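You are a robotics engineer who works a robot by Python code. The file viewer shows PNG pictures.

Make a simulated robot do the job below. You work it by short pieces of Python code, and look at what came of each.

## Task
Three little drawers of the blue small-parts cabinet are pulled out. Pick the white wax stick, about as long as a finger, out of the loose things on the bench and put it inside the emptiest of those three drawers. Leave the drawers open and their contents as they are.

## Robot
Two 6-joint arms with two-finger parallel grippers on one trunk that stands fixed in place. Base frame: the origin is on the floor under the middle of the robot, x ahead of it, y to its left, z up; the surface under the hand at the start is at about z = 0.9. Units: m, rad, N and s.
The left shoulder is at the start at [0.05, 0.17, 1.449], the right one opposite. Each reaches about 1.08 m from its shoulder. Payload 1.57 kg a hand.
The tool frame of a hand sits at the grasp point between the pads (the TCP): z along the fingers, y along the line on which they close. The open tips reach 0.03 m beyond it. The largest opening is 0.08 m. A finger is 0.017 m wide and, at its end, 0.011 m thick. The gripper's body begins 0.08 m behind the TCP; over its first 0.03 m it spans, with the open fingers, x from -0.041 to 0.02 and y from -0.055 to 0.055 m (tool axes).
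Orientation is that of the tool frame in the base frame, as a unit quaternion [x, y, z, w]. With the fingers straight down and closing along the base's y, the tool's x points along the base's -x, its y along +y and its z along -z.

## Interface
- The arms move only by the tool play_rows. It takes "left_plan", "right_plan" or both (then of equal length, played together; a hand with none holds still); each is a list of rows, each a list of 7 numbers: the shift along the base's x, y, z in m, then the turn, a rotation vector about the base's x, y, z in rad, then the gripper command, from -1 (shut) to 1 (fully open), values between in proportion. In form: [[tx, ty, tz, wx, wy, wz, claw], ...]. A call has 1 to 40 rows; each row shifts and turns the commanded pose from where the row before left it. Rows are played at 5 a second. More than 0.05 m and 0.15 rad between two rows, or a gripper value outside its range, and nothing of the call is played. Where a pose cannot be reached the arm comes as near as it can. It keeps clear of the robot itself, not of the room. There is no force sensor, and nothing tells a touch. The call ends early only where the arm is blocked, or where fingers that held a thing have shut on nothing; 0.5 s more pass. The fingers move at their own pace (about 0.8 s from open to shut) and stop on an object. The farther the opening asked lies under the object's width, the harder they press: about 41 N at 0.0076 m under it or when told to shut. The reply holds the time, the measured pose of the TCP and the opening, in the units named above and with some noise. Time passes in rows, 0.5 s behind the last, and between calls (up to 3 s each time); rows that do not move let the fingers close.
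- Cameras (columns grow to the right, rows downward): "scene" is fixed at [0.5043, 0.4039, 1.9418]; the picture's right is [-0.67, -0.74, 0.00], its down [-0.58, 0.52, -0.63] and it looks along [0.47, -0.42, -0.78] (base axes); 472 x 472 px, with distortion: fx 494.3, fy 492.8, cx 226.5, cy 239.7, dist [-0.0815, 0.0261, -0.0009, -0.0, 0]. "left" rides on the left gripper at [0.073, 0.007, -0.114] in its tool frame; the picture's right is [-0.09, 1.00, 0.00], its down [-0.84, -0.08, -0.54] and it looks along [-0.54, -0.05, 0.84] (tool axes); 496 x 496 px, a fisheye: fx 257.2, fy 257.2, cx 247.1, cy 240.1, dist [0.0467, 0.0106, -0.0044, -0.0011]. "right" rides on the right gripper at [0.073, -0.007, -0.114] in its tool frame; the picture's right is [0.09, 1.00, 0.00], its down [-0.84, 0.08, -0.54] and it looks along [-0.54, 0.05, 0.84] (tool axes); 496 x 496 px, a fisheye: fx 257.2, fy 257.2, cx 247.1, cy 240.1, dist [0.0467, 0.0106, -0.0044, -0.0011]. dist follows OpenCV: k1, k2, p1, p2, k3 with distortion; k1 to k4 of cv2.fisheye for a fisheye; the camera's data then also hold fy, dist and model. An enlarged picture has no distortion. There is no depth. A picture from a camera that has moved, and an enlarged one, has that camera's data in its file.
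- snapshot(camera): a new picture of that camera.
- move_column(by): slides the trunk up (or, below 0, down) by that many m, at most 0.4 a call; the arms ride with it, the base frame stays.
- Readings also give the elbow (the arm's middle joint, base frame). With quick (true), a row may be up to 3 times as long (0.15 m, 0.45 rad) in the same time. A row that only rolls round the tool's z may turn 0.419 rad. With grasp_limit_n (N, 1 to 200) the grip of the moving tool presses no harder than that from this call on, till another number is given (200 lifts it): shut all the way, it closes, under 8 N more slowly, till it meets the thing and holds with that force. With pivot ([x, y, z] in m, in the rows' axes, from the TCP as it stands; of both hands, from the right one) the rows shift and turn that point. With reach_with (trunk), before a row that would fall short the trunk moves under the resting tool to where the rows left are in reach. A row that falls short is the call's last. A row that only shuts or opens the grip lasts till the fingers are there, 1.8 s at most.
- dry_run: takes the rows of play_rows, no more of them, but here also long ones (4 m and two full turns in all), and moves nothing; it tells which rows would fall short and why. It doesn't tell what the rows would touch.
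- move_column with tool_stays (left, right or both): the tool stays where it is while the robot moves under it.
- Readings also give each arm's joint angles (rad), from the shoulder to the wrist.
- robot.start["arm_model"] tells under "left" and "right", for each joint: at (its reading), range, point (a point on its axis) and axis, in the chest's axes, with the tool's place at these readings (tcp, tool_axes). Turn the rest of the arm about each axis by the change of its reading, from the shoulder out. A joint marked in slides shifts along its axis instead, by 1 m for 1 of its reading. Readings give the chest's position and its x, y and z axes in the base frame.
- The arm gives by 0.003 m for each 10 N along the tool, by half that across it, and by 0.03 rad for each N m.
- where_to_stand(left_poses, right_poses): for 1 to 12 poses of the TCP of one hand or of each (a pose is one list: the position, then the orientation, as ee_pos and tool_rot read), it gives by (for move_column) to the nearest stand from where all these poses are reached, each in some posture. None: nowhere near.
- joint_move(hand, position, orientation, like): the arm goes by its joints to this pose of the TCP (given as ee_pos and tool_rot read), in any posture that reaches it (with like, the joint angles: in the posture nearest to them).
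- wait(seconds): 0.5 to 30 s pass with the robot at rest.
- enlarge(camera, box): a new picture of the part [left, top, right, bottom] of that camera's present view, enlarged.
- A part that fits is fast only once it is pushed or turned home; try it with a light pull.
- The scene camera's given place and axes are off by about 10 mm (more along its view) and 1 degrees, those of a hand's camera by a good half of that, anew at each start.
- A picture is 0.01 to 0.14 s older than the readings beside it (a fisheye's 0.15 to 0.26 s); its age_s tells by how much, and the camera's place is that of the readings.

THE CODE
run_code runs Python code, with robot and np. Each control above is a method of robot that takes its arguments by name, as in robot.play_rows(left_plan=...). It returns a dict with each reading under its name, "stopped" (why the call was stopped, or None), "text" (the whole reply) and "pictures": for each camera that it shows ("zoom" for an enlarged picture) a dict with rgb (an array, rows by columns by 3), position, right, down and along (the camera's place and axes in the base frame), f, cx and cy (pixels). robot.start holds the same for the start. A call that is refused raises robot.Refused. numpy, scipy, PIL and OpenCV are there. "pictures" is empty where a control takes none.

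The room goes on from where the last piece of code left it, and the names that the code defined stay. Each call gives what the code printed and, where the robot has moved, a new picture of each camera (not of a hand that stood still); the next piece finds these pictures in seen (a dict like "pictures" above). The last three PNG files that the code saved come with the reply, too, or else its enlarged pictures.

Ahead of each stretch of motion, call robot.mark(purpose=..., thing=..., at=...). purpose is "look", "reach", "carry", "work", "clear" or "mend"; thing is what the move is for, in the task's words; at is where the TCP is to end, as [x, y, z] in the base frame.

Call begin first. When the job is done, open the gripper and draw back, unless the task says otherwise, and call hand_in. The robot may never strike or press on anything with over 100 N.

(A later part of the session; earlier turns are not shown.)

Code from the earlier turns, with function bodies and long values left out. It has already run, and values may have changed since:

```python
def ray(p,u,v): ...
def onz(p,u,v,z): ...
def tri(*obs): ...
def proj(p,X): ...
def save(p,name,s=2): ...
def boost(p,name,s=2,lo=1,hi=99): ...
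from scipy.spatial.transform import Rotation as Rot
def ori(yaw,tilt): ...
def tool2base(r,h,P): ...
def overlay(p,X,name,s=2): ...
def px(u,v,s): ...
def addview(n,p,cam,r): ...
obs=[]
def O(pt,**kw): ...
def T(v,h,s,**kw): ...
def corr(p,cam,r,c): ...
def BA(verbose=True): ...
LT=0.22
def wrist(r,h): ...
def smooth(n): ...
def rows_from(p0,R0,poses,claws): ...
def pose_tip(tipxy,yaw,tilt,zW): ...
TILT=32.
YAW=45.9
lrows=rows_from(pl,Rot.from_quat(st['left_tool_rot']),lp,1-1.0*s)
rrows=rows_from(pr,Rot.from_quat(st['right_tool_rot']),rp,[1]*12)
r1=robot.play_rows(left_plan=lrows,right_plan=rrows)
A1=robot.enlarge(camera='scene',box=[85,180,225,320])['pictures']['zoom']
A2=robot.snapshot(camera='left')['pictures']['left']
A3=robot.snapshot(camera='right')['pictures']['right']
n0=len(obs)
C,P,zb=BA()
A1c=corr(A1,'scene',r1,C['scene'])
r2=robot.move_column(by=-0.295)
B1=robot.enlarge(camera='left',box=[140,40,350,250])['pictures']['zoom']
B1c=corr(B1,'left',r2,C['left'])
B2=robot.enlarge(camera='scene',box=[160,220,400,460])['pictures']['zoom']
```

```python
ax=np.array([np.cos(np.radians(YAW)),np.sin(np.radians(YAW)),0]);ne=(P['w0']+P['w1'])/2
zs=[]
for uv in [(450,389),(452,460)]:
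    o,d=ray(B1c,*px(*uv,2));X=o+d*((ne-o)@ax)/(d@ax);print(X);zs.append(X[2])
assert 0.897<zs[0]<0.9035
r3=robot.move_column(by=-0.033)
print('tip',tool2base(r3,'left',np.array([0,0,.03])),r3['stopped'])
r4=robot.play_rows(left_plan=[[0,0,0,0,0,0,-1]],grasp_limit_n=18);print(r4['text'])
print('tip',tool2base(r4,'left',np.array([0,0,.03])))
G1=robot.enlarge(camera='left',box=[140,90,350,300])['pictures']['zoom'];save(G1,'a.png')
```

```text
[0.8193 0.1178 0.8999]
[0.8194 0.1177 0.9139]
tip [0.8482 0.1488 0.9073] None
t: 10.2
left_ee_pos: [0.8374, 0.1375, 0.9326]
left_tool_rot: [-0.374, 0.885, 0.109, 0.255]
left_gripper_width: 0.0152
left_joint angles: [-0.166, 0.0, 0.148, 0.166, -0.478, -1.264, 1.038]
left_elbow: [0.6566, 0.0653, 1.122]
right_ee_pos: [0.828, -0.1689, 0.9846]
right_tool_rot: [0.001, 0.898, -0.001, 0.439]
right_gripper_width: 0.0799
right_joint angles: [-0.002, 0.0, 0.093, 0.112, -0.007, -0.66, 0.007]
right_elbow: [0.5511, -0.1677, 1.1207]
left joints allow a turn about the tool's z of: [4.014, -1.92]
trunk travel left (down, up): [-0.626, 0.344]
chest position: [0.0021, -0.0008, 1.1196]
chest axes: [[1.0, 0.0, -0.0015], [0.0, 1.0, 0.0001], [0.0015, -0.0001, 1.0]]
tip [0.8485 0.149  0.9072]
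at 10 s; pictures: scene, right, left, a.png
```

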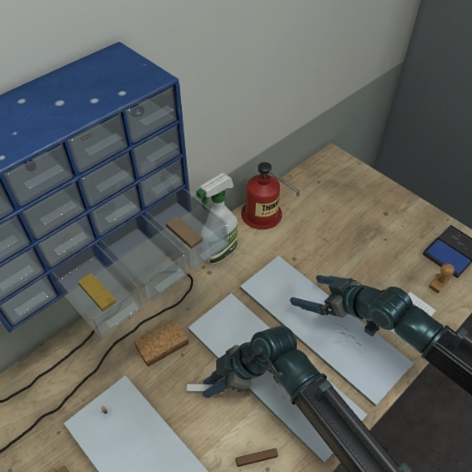

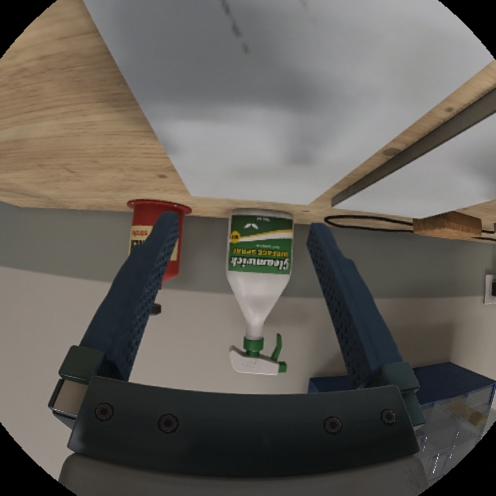

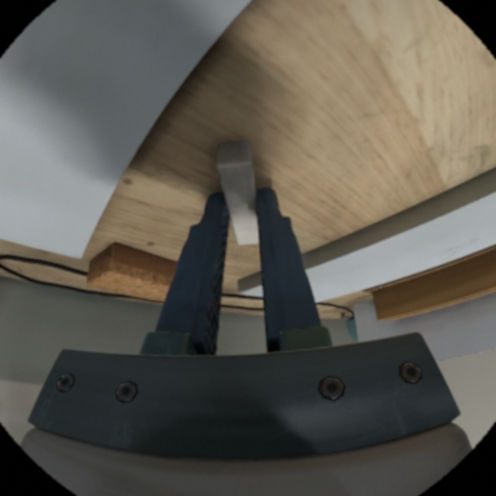

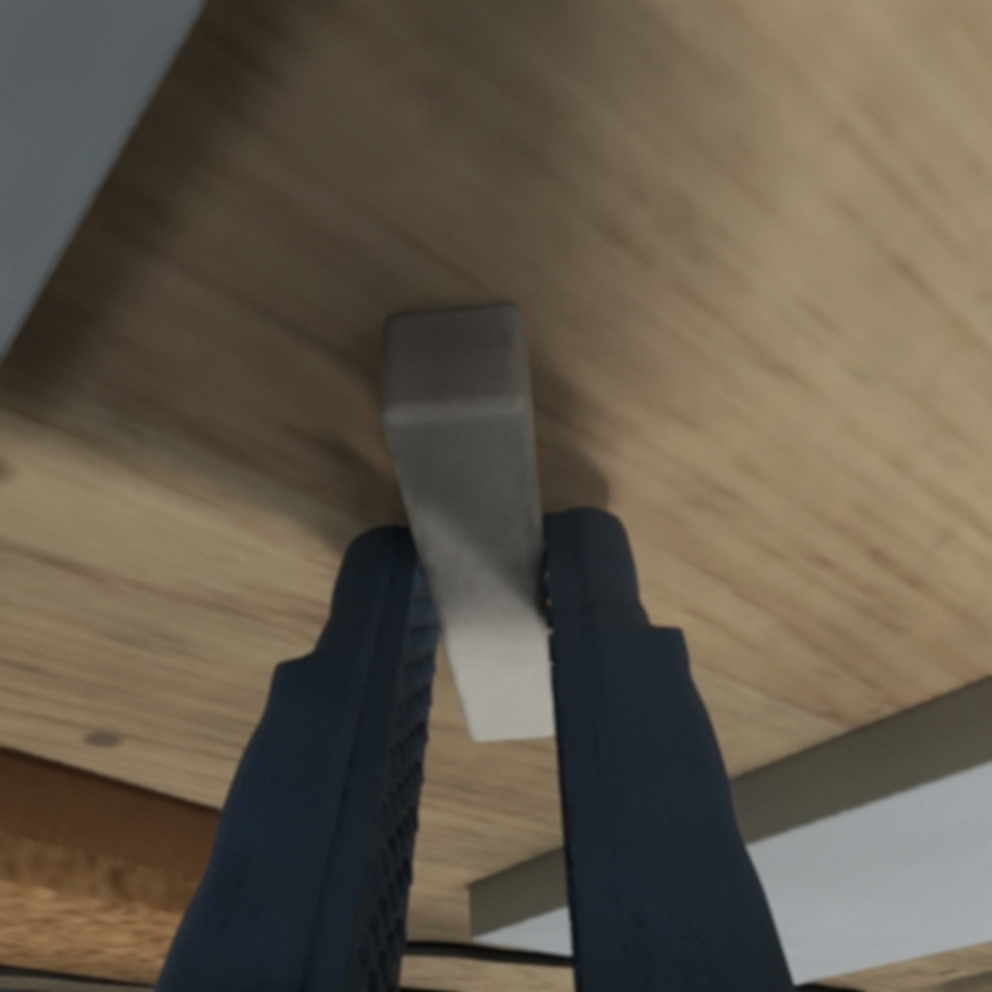

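```python
robot.mark(purpose='carry',thing='white wax stick',at=[0.970,0.1515,1.2665])
r5=robot.move_column(by=0.334);print(r5['text'])
tip5=tool2base(r5,'left',np.array([0,0,.03]));print('tip',tip5)
G2=robot.enlarge(camera='left',box=[140,90,350,300])['pictures']['zoom'];save(G2,'a.png')
# stick in tool frame
Rg=ori(0,TILT)
pts=np.array([[x,y,z] for x in np.linspace(-.043,.043,30) for y in(-.0075,.0075) for z in(-.0073,.007)])
stick_t=Rg.inv().apply(pts)+[0,0,.03]
fing_t=np.array([[x,y,z] for x in(-.01,.01) for y in(-.022,.022) for z in np.linspace(-.08,.029,40)])
body_t=np.array([[x,y,z] for x in(-.041,.02) for y in(-.055,0,.055) for z in(-.08,-.11)]+[[.073+a,.007+b,-.114+c] for a in(-.025,.025) for b in(-.025,.025) for c in(-.025,.025)])
def dbox(X,lo,hi):
    X=X[:,[0,2]];return np.linalg.norm(np.maximum(0,np.maximum(np.array(lo)-X,X-np.array(hi))),axis=1).min()
def clear(p,R):
    out=[]
    for Q in(stick_t,fing_t,body_t):
        X=R.apply(Q)+p
        out+=[min(dbox(X,(.919,1.227),(.924,1.289)),dbox(X,(.905,1.238),(.92,1.258))),dbox(X,(1.038,1.29),(1.2,1.52))]
    return np.array(out)
def bez(Pc,t):
    Pc=np.array(Pc,float)
    while len(Pc)>1: Pc=Pc[:-1]*(1-t)+Pc[1:]*t
    return Pc[0]
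zW=r5['left_ee_pos'][2]+LT*np.cos(np.radians(TILT));print(zW,wrist(r5,'left'))
YC=.1515
ctl=[(tip5[0],tip5[1],YAW,TILT),(.838,.150,12,54),(.850,YC,0,72),(.935,YC,0,68),(.981,YC,0,66),(.981,YC,0,59)]
path=[]
for t in smooth(20):
    x,y,yw,tl=bez(ctl,t);p,R=pose_tip((x,y),yw,tl,zW);path.append((p,R));print(np.round([x,yw,tl],3),clear(p,R))
rows=rows_from(np.array(r5['left_ee_pos']),Rot.from_quat(r5['left_tool_rot']),path,[-1]*20)
print(np.linalg.norm(np.array(rows)[:,3:6],axis=1).max(),robot.dry_run(left_plan=rows)['text'])
```

```text
t: 13.7
left_ee_pos: [0.8384, 0.1359, 1.1736]
left_tool_rot: [-0.373, 0.883, 0.11, 0.263]
left_gripper_width: 0.0
left_joint angles: [-0.169, 0.0, 0.147, 0.164, -0.492, -1.251, 1.051]
left_elbow: [0.652, 0.0677, 1.3598]
right_ee_pos: [0.8299, -0.1704, 1.2258]
right_tool_rot: [0.002, 0.895, -0.002, 0.446]
right_gripper_width: 0.0799
right_joint angles: [0.0, 0.0, 0.091, 0.11, -0.005, -0.644, 0.005]
right_elbow: [0.5479, -0.1677, 1.3611]
trunk travel left (down, up): [-0.867, 0.103]
chest position: [0.0023, -0.0, 1.3596]
chest axes: [[1.0, 0.0, -0.0021], [0.0, 1.0, 0.0003], [0.0021, -0.0003, 1.0]]
stopped: the held thing left the tool; the commanded pose is now the measured one
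tip [0.8499 0.1476 1.1485]
1.3601705811544136 [0.7543 0.05   1.3578]
[ 0.849 44.683 32.795] [0.0772 0.2022 0.0654 0.208  0.0354 0.1696]
[ 0.848 41.324 35.045] [0.0708 0.1975 0.0676 0.2095 0.0439 0.1767]
[ 0.847 36.389 38.497] [0.0608 0.1902 0.0686 0.2087 0.0574 0.1879]
[ 0.847 30.528 42.829] [0.0484 0.1811 0.0658 0.2039 0.0741 0.2019]
[ 0.848 24.38  47.643] [0.0333 0.1709 0.0572 0.1974 0.0916 0.2163]
[ 0.852 18.492 52.503] [0.0174 0.1601 0.0467 0.1893 0.1072 0.2281]
[ 0.858 13.273 56.985] [0.0046 0.1473 0.0373 0.1793 0.1184 0.2349]
[ 0.869  8.968 60.743] [0.     0.1326 0.0286 0.1671 0.1226 0.2354]
[ 0.883  5.663 63.554] [0.     0.1167 0.0164 0.1527 0.1195 0.2295]
[ 0.899  3.309 65.344] [0.     0.0998 0.0075 0.1365 0.1112 0.2183]
[ 0.917  1.766 66.171] [0.     0.0824 0.     0.1194 0.0991 0.2037]
[ 0.934  0.845 66.193] [0.     0.0658 0.     0.1031 0.0838 0.1876]
[ 0.949  0.353 65.611] [0.     0.0516 0.     0.0889 0.0693 0.172 ]
[ 0.961  0.124 64.63 ] [0.     0.0416 0.     0.0783 0.0569 0.1584]
[ 0.97   0.034 63.429] [0.006  0.0371 0.     0.0717 0.0472 0.1477]
[ 0.976  0.007 62.161] [0.0115 0.0339 0.     0.069  0.0403 0.14  ]
[ 0.979  0.001 60.955] [0.0146 0.0344 0.     0.0689 0.0357 0.1349]
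[ 0.981  0.    59.942] [0.0165 0.0366 0.     0.0703 0.0331 0.132 ]
[ 0.981  0.    59.251] [0.0175 0.0386 0.     0.0717 0.0318 0.1306]
[ 0.981  0.    59.   ] [0.0179 0.0394 0.     0.0723 0.0314 0.1302]
0.13626803942513874 every row is in reach
at 14 s; pictures: scene, right, left, a.png
```

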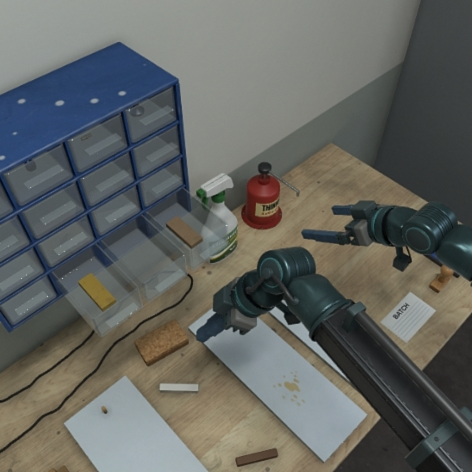

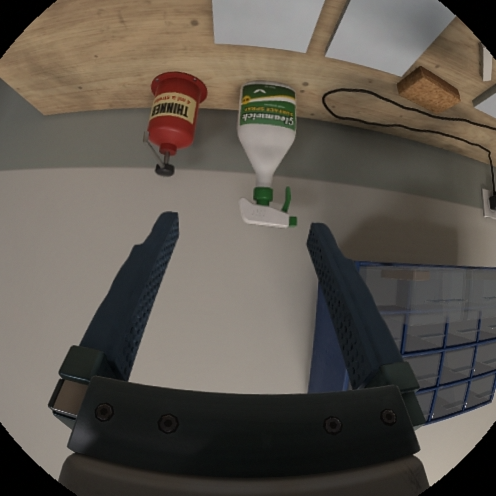

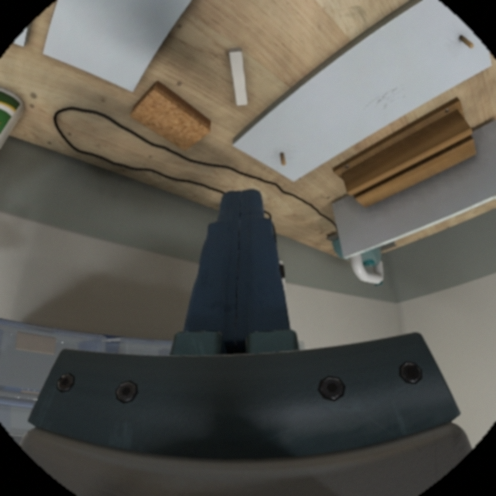

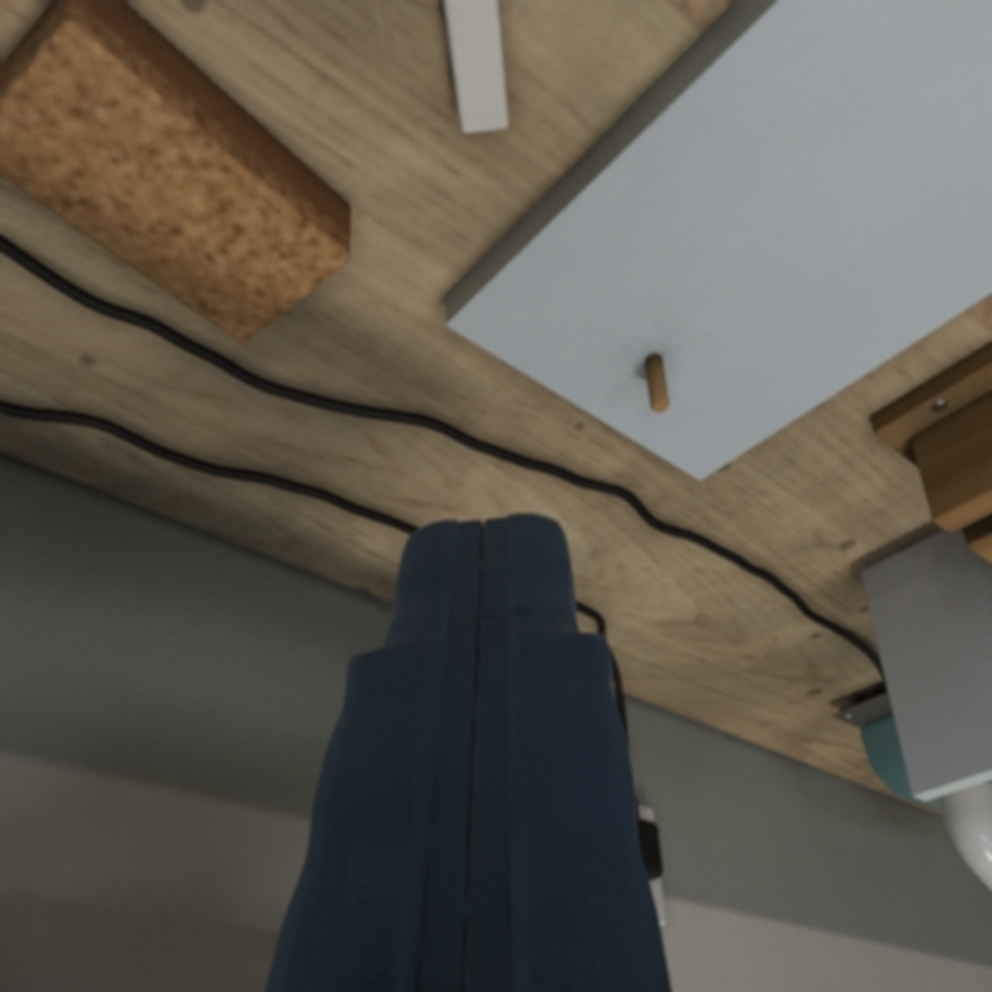

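```python
H1=robot.enlarge(camera='left',box=[193,32,283,122])['pictures']['zoom'];save(H1,'a.png')
H2=robot.enlarge(camera='scene',box=[139,348,219,428])['pictures']['zoom'];save(H2,'b.png')
H3=robot.enlarge(camera='scene',box=[185,280,265,360])['pictures']['zoom'];save(H3,'c.png')
print(r3['text'])
```

```text
t: 8.2
left_ee_pos: [0.8371, 0.1374, 0.9327]
left_tool_rot: [-0.375, 0.885, 0.107, 0.255]
left_gripper_width: 0.04
left_joint angles: [-0.164, 0.0, 0.148, 0.164, -0.478, -1.26, 1.042]
left_elbow: [0.6553, 0.0709, 1.1222]
right_ee_pos: [0.8279, -0.169, 0.9846]
right_tool_rot: [0.001, 0.898, -0.001, 0.44]
right_gripper_width: 0.0799
right_joint angles: [-0.002, 0.0, 0.093, 0.112, -0.007, -0.66, 0.007]
right_elbow: [0.5511, -0.1677, 1.1207]
trunk travel left (down, up): [-0.626, 0.344]
chest position: [0.0021, -0.0008, 1.1195]
chest axes: [[1.0, 0.0, -0.0015], [0.0, 1.0, 0.0001], [0.0015, -0.0001, 1.0]]
at 14 s; pictures: a.png, b.png, c.png
```

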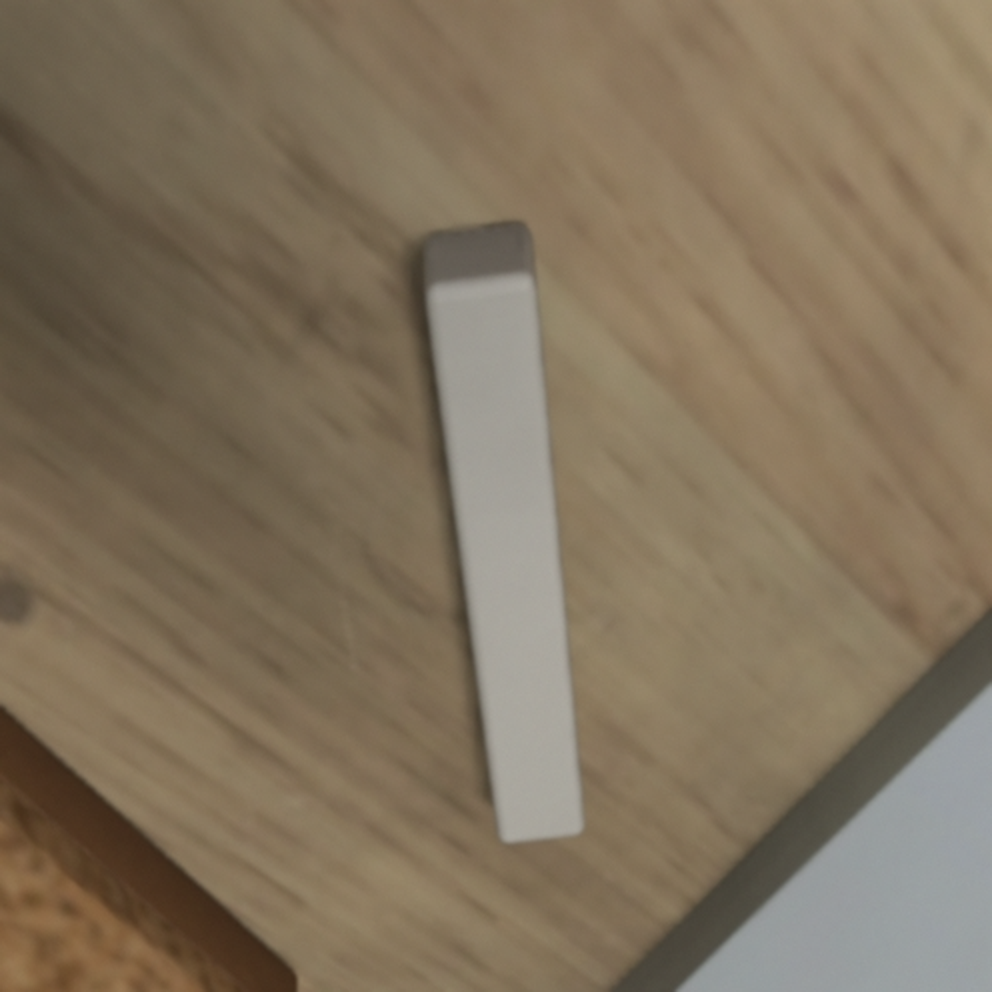

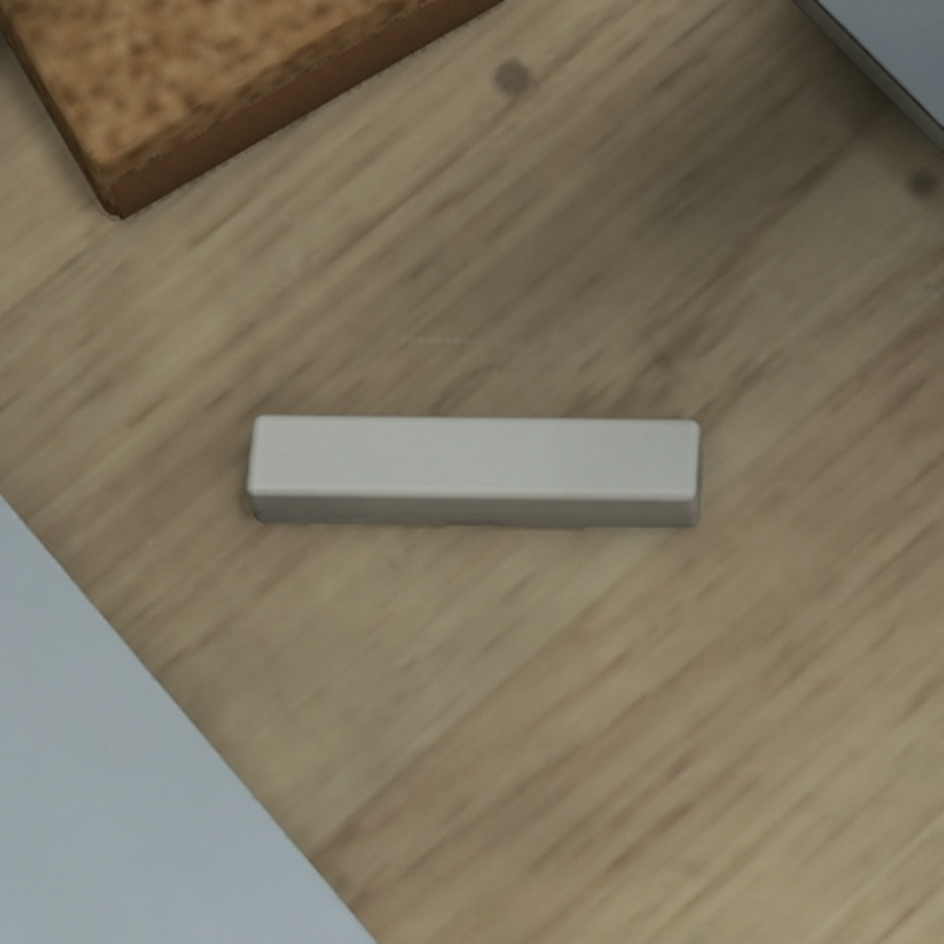

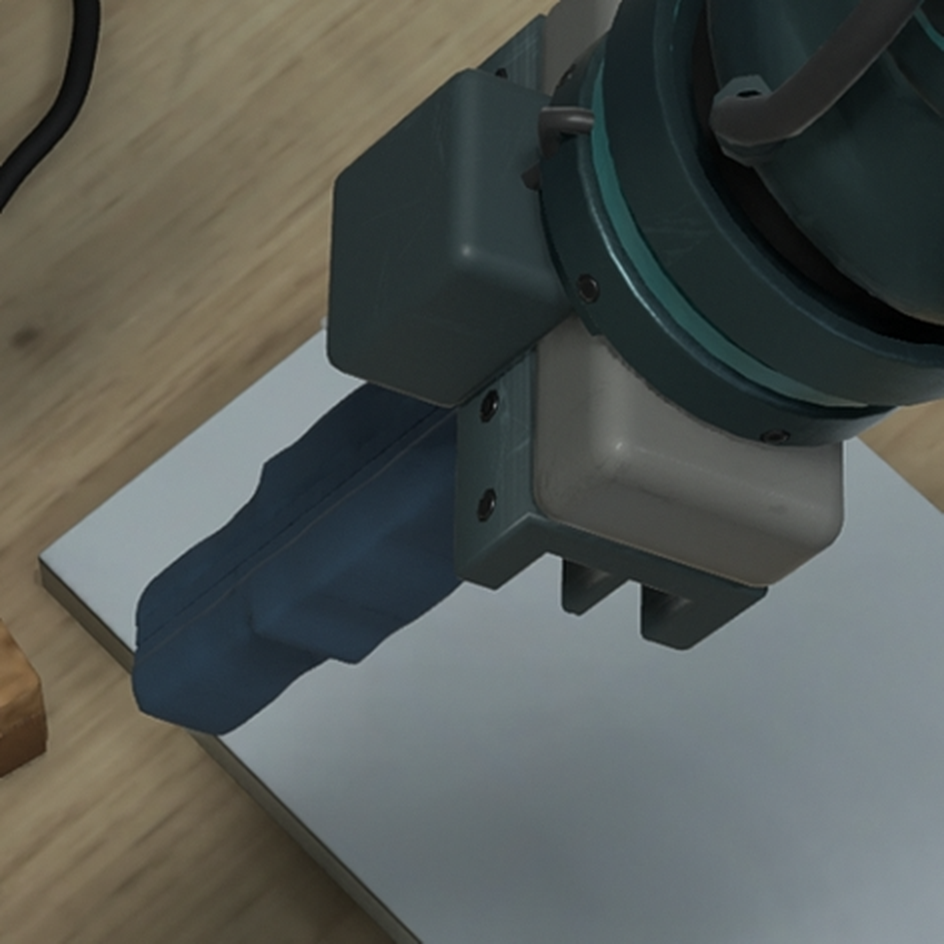

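```python
H1c=corr(H1,'left',r5,C['left']);H2c=corr(H2,'scene',r5,C['scene'])
cl=[(532,277),(429,289),(503,842),(583,833)];cs=[(695,497),(698,421),(257,416),(250,492)]
Wl=np.array([onz(H1c,*px(*uv,2),.9142) for uv in cl]);Ws=np.array([onz(H2c,*px(*uv,2),.9142) for uv in cs])
print(Wl,Ws)
Wn=(Wl+Ws)/2;stick=Wn.mean(0);d=Wn[2]+Wn[3]-Wn[0]-Wn[1];YAW=float(np.degrees(np.arctan2(d[1],d[0])));print(stick,YAW)
assert abs(stick[0]-.888)<.015 and abs(stick[1]-.19)<.015 and abs(YAW-46)<5
TILT=22.
pg,_=pose_tip(stick[:2],YAW,TILT,0.904+.25*np.cos(np.radians(TILT)))
robot.mark(purpose='mend',thing='white wax stick',at=[float(v) for v in pg])
r6=robot.move_column(by=-0.19);print(r6['text'])
def state(r):
    R=Rot.from_quat(r['left_tool_rot']);z=R.apply([0,0,1]);y=R.apply([0,1,0])
    t=tool2base(r,'left',np.array([0,0,.03]))
    return np.array([t[0],t[1],np.degrees(np.arctan2(-y[0],y[1])),np.degrees(np.arccos(-z[2]))]),wrist(r,'left')[2],t[2],np.degrees(np.arcsin(y[2]))
def plan(r,ctl,n,claws):
    s0,zW,_,_=state(r)
    path=[]
    for t in smooth(n):
        x,y,yw,tl=bez([s0]+list(ctl),t);path.append(pose_tip((x,y),yw,tl,zW))
    return rows_from(np.array(r['left_ee_pos']),Rot.from_quat(r['left_tool_rot']),path,claws),path
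print(state(r6))
rows,path=plan(r6,[(stick[0],stick[1],YAW,TILT)],7,[-.6,-.2,0,0,0,0,0])
dr=robot.dry_run(left_plan=rows)['text'];print(dr)
if 'every row' in dr and r6['stopped'] is None:
    r7=robot.play_rows(left_plan=rows);print(r7['text'],state(r7))
    B1=robot.enlarge(camera='left',box=[140,60,350,270])['pictures']['zoom']
    B1c=corr(B1,'left',r7,C['left']);overlay(B1c,Wn,'a.png')
```

```text
[[0.8584 0.168  0.9142]
 [0.8688 0.1578 0.9142]
 [0.9268 0.2184 0.9142]
 [0.9164 0.2285 0.9142]] [[0.8548 0.1643 0.9142]
 [0.8656 0.1543 0.9142]
 [0.9234 0.2144 0.9142]
 [0.9126 0.2245 0.9142]]
[0.8908 0.1913 0.9142] 46.202777944813676
t: 16.3
left_ee_pos: [0.8361, 0.136, 0.9856]
left_tool_rot: [-0.375, 0.883, 0.109, 0.262]
left_gripper_width: 0.0
left_joint angles: [-0.169, 0.0, 0.147, 0.164, -0.49, -1.253, 1.051]
left_elbow: [0.652, 0.0633, 1.1744]
right_ee_pos: [0.8279, -0.1696, 1.0381]
right_tool_rot: [0.001, 0.894, -0.001, 0.448]
right_gripper_width: 0.0799
right_joint angles: [0.0, 0.0, 0.091, 0.11, -0.005, -0.642, 0.005]
right_elbow: [0.5489, -0.1707, 1.1709]
trunk travel left (down, up): [-0.677, 0.293]
chest position: [0.0011, -0.0009, 1.1713]
chest axes: [[1.0, 0.0, -0.0015], [0.0, 1.0, 0.0001], [0.0015, -0.0001, 1.0]]
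(array([ 0.8475,  0.1477, 45.9529, 32.9564]), np.float64(1.1701987016892827), np.float64(0.9604274497696433), np.float64(-0.2293350934708665))
every row is in reach
t: 17.9
left_ee_pos: [0.8839, 0.1842, 0.9661]
left_tool_rot: [-0.384, 0.903, 0.072, 0.176]
left_gripper_width: 0.0403
left_joint angles: [-0.058, 0.0, 0.18, 0.195, -0.295, -1.319, 0.897]
left_elbow: [0.7262, 0.1292, 1.17]
right_ee_pos: [0.828, -0.1695, 1.0379]
right_tool_rot: [0.0, 0.895, 0.0, 0.446]
right_gripper_width: 0.0799
right_joint angles: [0.0, 0.0, 0.091, 0.11, -0.005, -0.644, 0.005]
right_elbow: [0.5489, -0.1707, 1.1709]
left joints allow a turn about the tool's z of: [3.84, -2.094]
trunk travel left (down, up): [-0.677, 0.293]
chest position: [0.0013, -0.0007, 1.1713]
chest axes: [[1.0, 0.0, -0.0017], [0.0, 1.0, 0.0], [0.0017, 0.0, 1.0]] (array([ 0.8918,  0.1922, 46.0181, 21.9348]), np.float64(1.1701740722204148), np.float64(0.9382717174244888), np.float64(-0.2945596154844656))
at 18 s; pictures: scene, right, left, a.png
```

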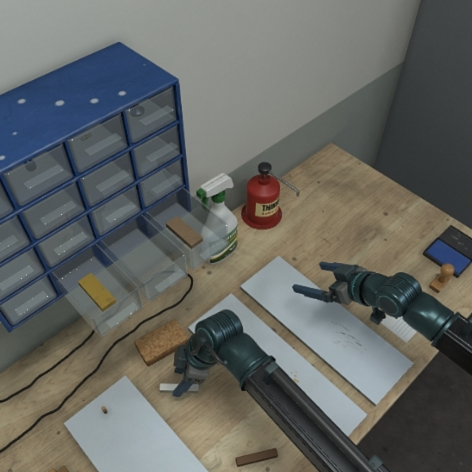

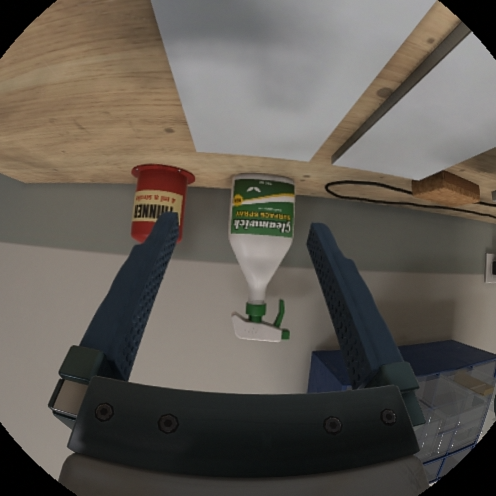

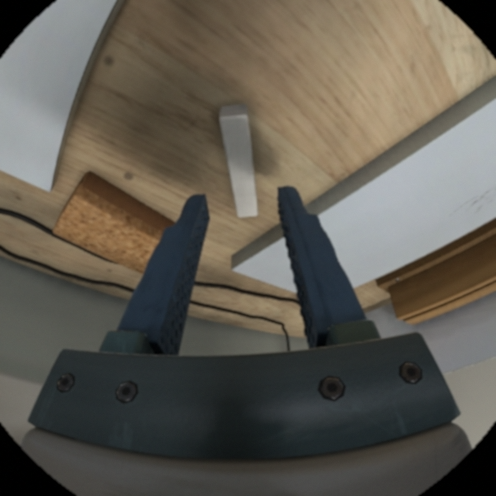

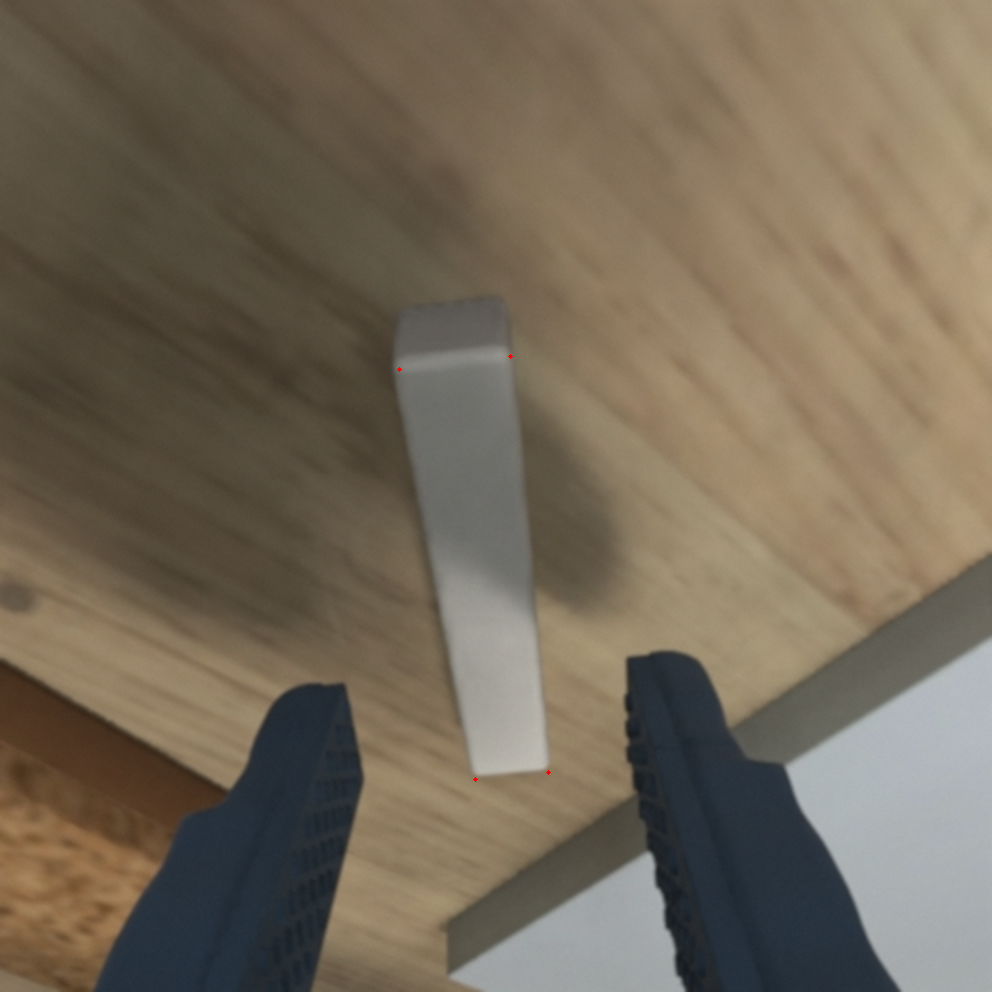

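```python
r8=robot.move_column(by=-0.0345);print(state(r8),r8['stopped'])
r9=robot.play_rows(left_plan=[[0,0,0,0,0,0,-1]],grasp_limit_n=25);print(state(r9),r9['left_gripper_width'],r9['t'])
box=[180,125,300,245+15]
G1=robot.enlarge(camera='left',box=[170,130,310,270])['pictures']['zoom'];save(G1,'a.png')
robot.mark(purpose='carry',thing='white wax stick',at=[0.970,0.1515,1.267])
r10=robot.move_column(by=0.02);print(state(r10),r10['left_gripper_width'],r10['t'],r10['stopped'])
G2=robot.enlarge(camera='left',box=[170,130,310,270])['pictures']['zoom'];save(G2,'b.png')
```

```text
(array([ 0.8903,  0.1908, 45.9742, 21.9148]), np.float64(1.136602826448395), np.float64(0.9046677963934007), np.float64(-0.2857839450676754)) None
(array([ 0.8904,  0.1908, 45.8357, 21.9584]), np.float64(1.1362402645613825), np.float64(0.9043763275598116), np.float64(0.10892849303432219)) 0.0148 20.9
(array([ 0.8917,  0.1916, 45.8273, 22.0618]), np.float64(1.1552913878694582), np.float64(0.9235966289268921), np.float64(0.06510488169778646)) 0.0148 21.9 None
at 22 s; pictures: scene, right, left, a.png, b.png
```

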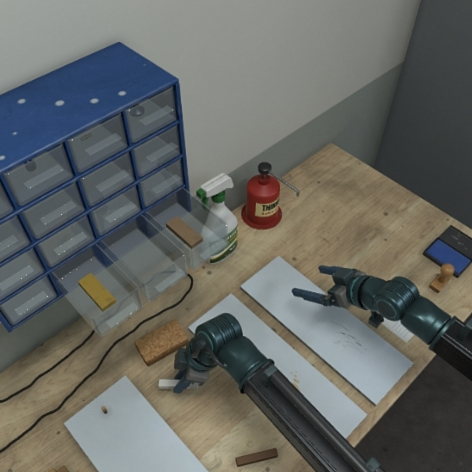

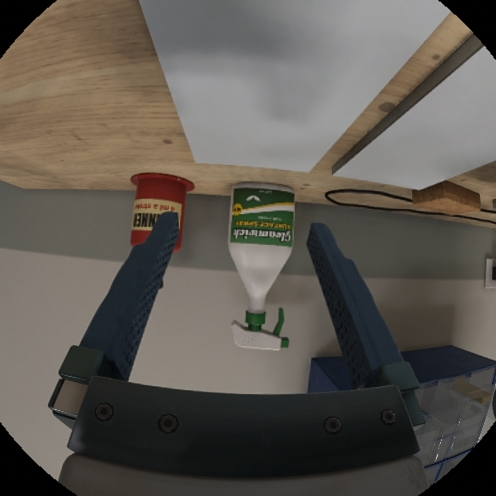

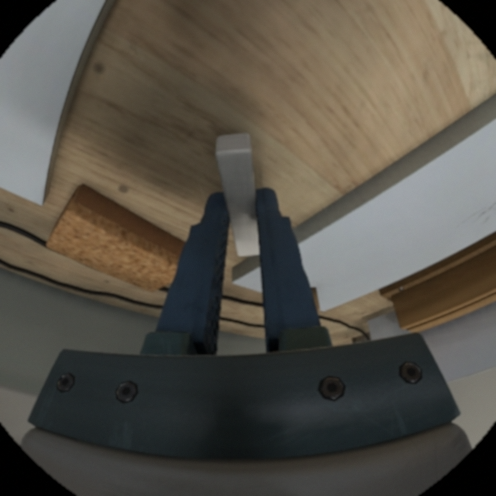

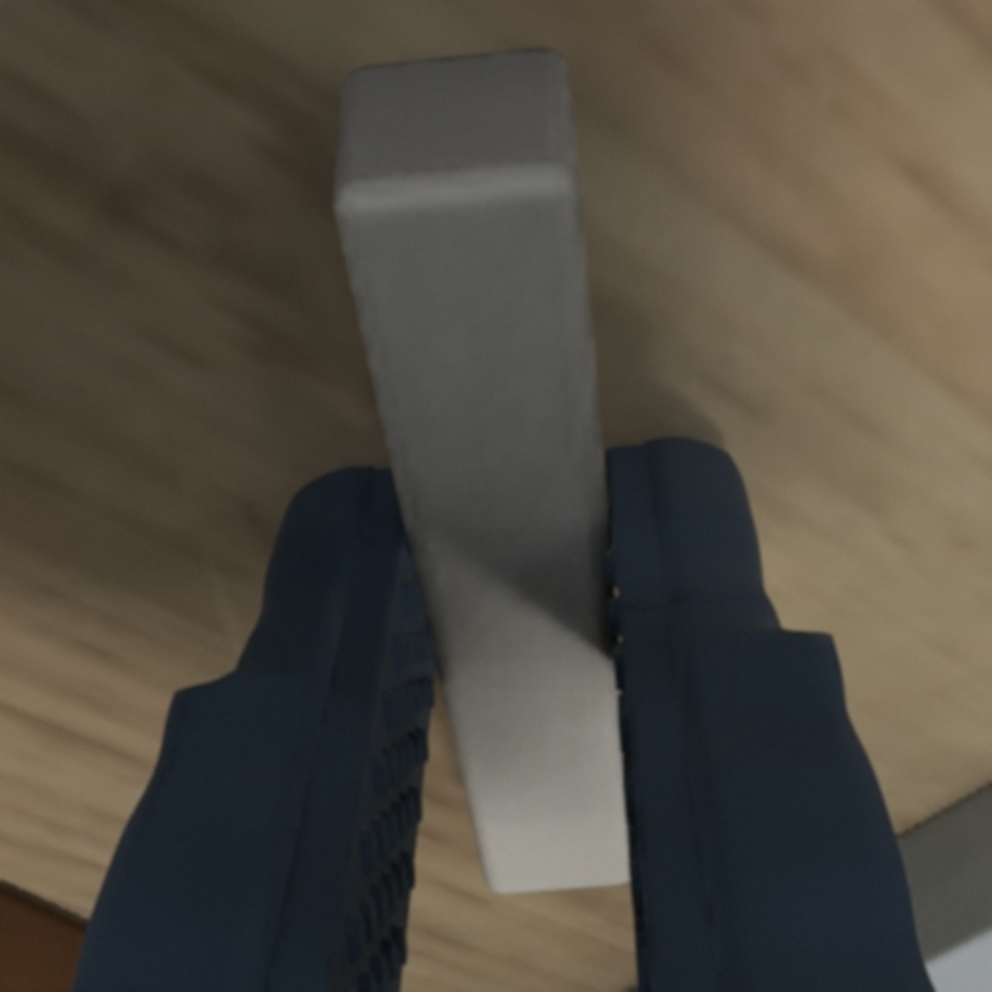

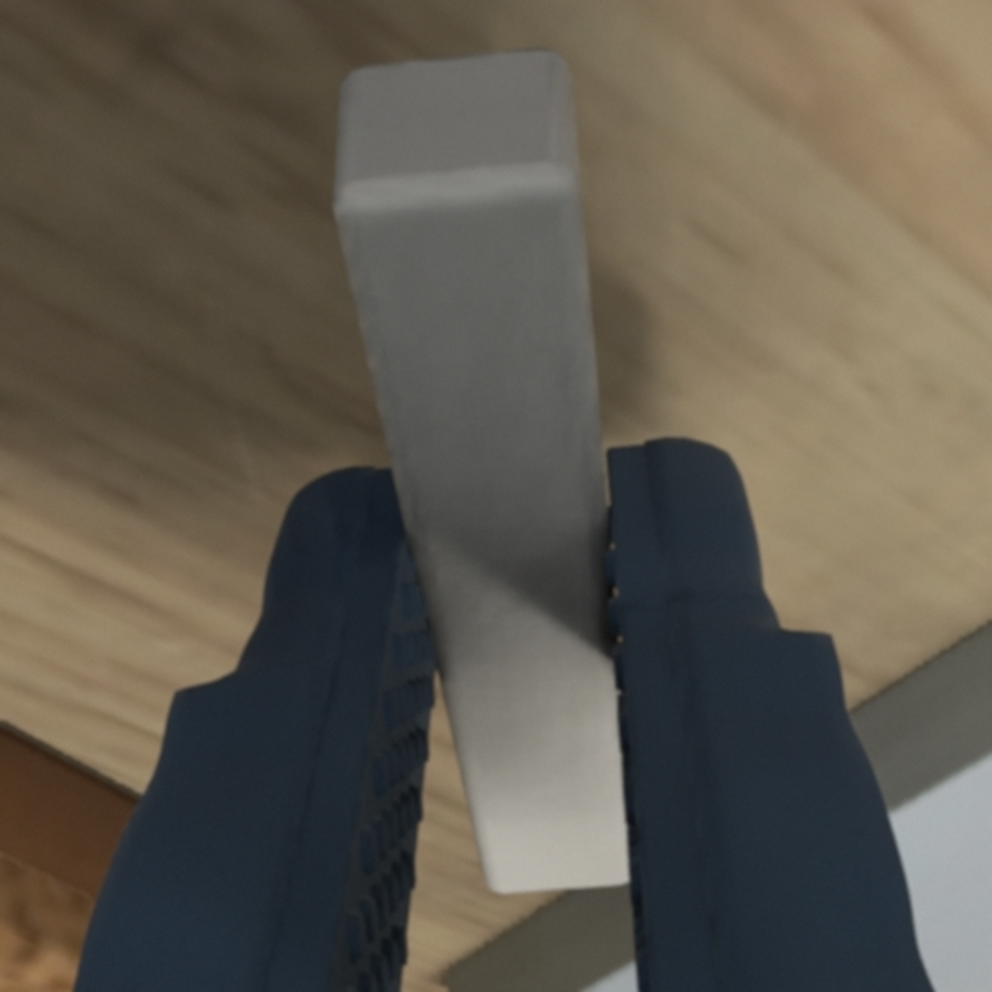

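```python
rows,path=plan(r10,[(0.845,YC,0,62)],14,[-1]*14)
dr=robot.dry_run(left_plan=rows)['text'];print(dr,np.linalg.norm(np.array(rows)[:,3:6],axis=1).max())
if 'every row' in dr:
    r11=robot.play_rows(left_plan=rows);print(r11['text'],state(r11))
    G3=robot.enlarge(camera='left',box=[170,130,310,270])['pictures']['zoom'];save(G3,'a.png')
```

```text
every row is in reach 0.11288550533959882
t: 25.1
left_ee_pos: [0.818, 0.1516, 1.0522]
left_tool_rot: [-0.001, 0.856, -0.003, 0.517]
left_gripper_width: 0.0148
left_joint angles: [-0.03, 0.0, 0.079, 0.094, -0.054, -0.485, 0.066]
left_elbow: [0.5204, 0.1565, 1.1585]
right_ee_pos: [0.8273, -0.1695, 1.0227]
right_tool_rot: [0.0, 0.895, -0.001, 0.446]
right_gripper_width: 0.0799
right_joint angles: [0.0, 0.0, 0.091, 0.11, -0.005, -0.646, 0.005]
right_elbow: [0.5509, -0.1701, 1.1595]
left joints allow a turn about the tool's z of: [2.967, -2.967]
trunk travel left (down, up): [-0.662, 0.308]
chest position: [0.0016, 0.0005, 1.1565]
chest axes: [[1.0, 0.0, -0.0014], [0.0, 1.0, -0.0001], [0.0014, 0.0001, 1.0]] (array([ 0.8446,  0.1515, -0.0796, 62.2624]), np.float64(1.1545929962451313), np.float64(1.0382373186938458), np.float64(-0.3535048297957019))
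at 25 s; pictures: scene, left, a.png
```

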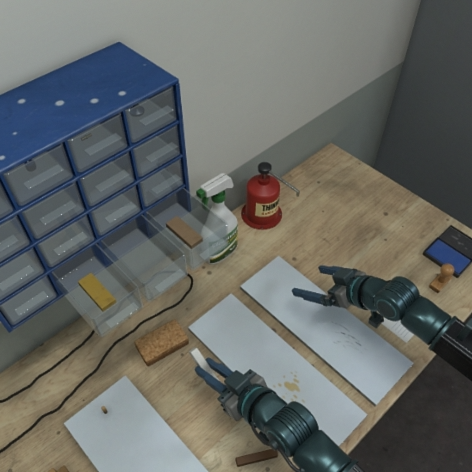

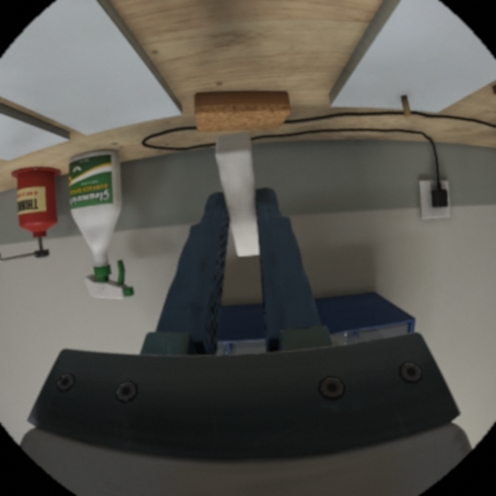

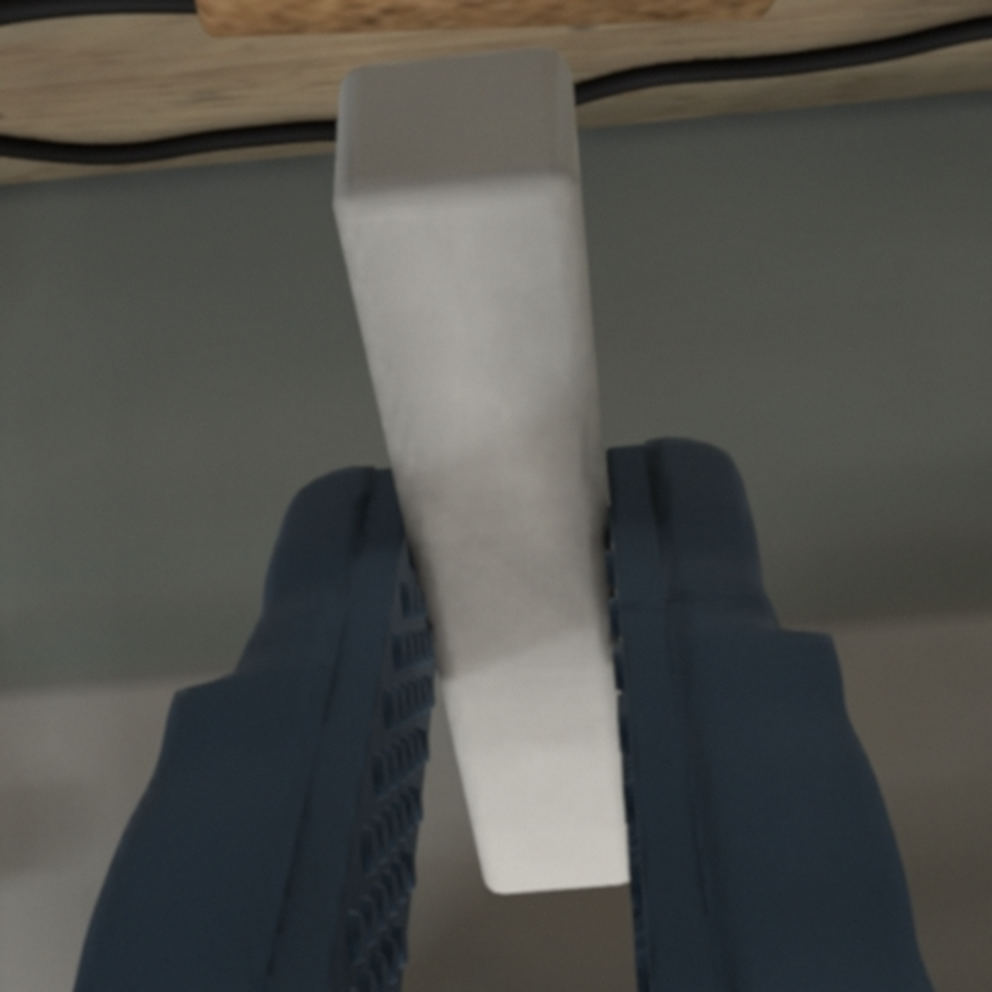

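```python
r12=robot.move_column(by=0.307);print(r12['text'],state(r12))
G4=robot.enlarge(camera='left',box=[170,130,310,270])['pictures']['zoom'];save(G4,'a.png')
D1=robot.enlarge(camera='left',box=[140,50,340,250])['pictures']['zoom']
DR=np.array([[x,y,z] for x in(.921,1.040) for y in(.1085,.1945) for z in(1.229,1.288)])
overlay(corr(D1,'left',r12,C['left']),DR,'b.png')
pts=np.array([[x,y,z] for x in np.linspace(-.043,.043,30) for y in(-.0075,.0075) for z in(-.0044,.0105)])
stick_t=ori(0,22).inv().apply(pts)+[0,0,.03]
zW=state(r12)[1]
for tl in(26,27,28,29,30):
    p,R=pose_tip((.985,YC),0,tl,zW);X=R.apply(stick_t)+p;print(tl,X[:,2].min(),(R.apply(fing_t)+p)[:,2].min())
rows,path=plan(r12,[(.94,YC,0,64),(.985,YC,0,66),(.985,YC,0,58),(.985,YC,0,45),(.985,YC,0,33)],22,[-1]*22)
for p,R in path: print(p+R.apply([0,0,.03]),clear(p,R))
print(robot.dry_run(left_plan=rows)['text'])
```

```text
t: 28.9
left_ee_pos: [0.8184, 0.1521, 1.3602]
left_tool_rot: [-0.002, 0.858, -0.002, 0.514]
left_gripper_width: 0.0148
left_joint angles: [-0.031, 0.0, 0.079, 0.094, -0.059, -0.487, 0.073]
left_elbow: [0.5215, 0.1568, 1.4643]
right_ee_pos: [0.8277, -0.1694, 1.3321]
right_tool_rot: [0.002, 0.895, -0.002, 0.445]
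right_gripper_width: 0.0799
right_joint angles: [0.0, 0.0, 0.091, 0.11, -0.005, -0.646, 0.005]
right_elbow: [0.55, -0.1717, 1.4645]
trunk travel left (down, up): [-0.969, 0.001]
chest position: [0.0012, -0.0003, 1.4645]
chest axes: [[1.0, 0.0, -0.0014], [0.0, 1.0, 0.0], [0.0014, 0.0, 1.0]] (array([ 0.8449,  0.1521,  0.0788, 61.8492]), np.float64(1.463994763527022), np.float64(1.3460461686099516), np.float64(-0.31432514356298136))
26 1.2319074417600897 1.2358113345306387
27 1.233112178870177 1.237594234006723
28 1.2343872450521607 1.2394460972772903
29 1.23573225190853 1.2413663602468492
30 1.2371467897371666 1.2433544379846968
[0.8477 0.152  1.3463] [0.0853 0.1545 0.0911 0.1865 0.1998 0.268 ]
[0.8557 0.152  1.347 ] [0.0808 0.1466 0.0849 0.1785 0.1931 0.2603]
[0.8677 0.1519 1.3481] [0.0738 0.1347 0.0761 0.1665 0.183  0.2487]
[0.8825 0.1519 1.3494] [0.0652 0.12   0.0668 0.1517 0.1709 0.2344]
[0.8989 0.1518 1.3506] [0.0553 0.1038 0.059  0.1354 0.158  0.2185]
[0.9155 0.1517 1.3514] [0.0449 0.0873 0.0547 0.1189 0.1453 0.2022]
[0.9313 0.1516 1.3514] [0.0352 0.0715 0.0539 0.1031 0.1336 0.1864]
[0.9453 0.1516 1.3499] [0.0296 0.0572 0.0548 0.089  0.1233 0.1718]
[0.9572 0.1516 1.3467] [0.0268 0.045  0.0565 0.077  0.1142 0.1587]
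[0.9666 0.1515 1.3415] [0.0251 0.0351 0.0566 0.0674 0.1053 0.1472]
[0.9736 0.1515 1.3343] [0.0239 0.0273 0.0545 0.0601 0.0977 0.1372]
[0.9784 0.1515 1.3254] [0.023  0.0216 0.0505 0.0548 0.091  0.1284]
[0.9816 0.1515 1.3153] [0.02   0.0175 0.0454 0.0513 0.0845 0.1205]
[0.9834 0.1515 1.3046] [0.0171 0.0147 0.0399 0.049  0.0777 0.1132]
[0.9843 0.1515 1.2939] [0.0169 0.0129 0.0347 0.0476 0.0712 0.1064]
[0.9848 0.1515 1.2839] [0.017  0.0117 0.0303 0.0467 0.0653 0.1   ]
[0.9849 0.1515 1.2751] [0.0169 0.0121 0.027  0.0468 0.06   0.0941]
[0.985  0.1515 1.2677] [0.0168 0.0147 0.0247 0.0483 0.0556 0.0889]
[0.985  0.1515 1.2619] [0.0167 0.0157 0.0234 0.0503 0.0522 0.0846]
[0.985  0.1515 1.2577] [0.0167 0.0184 0.0227 0.0521 0.0498 0.0813]
[0.985  0.1515 1.2552] [0.0168 0.0206 0.0224 0.0534 0.0484 0.0792]
[0.985  0.1515 1.2543] [0.0168 0.0214 0.0223 0.0539 0.0479 0.0785]
every row is in reach
at 29 s; pictures: scene, right, left, a.png, b.png
```

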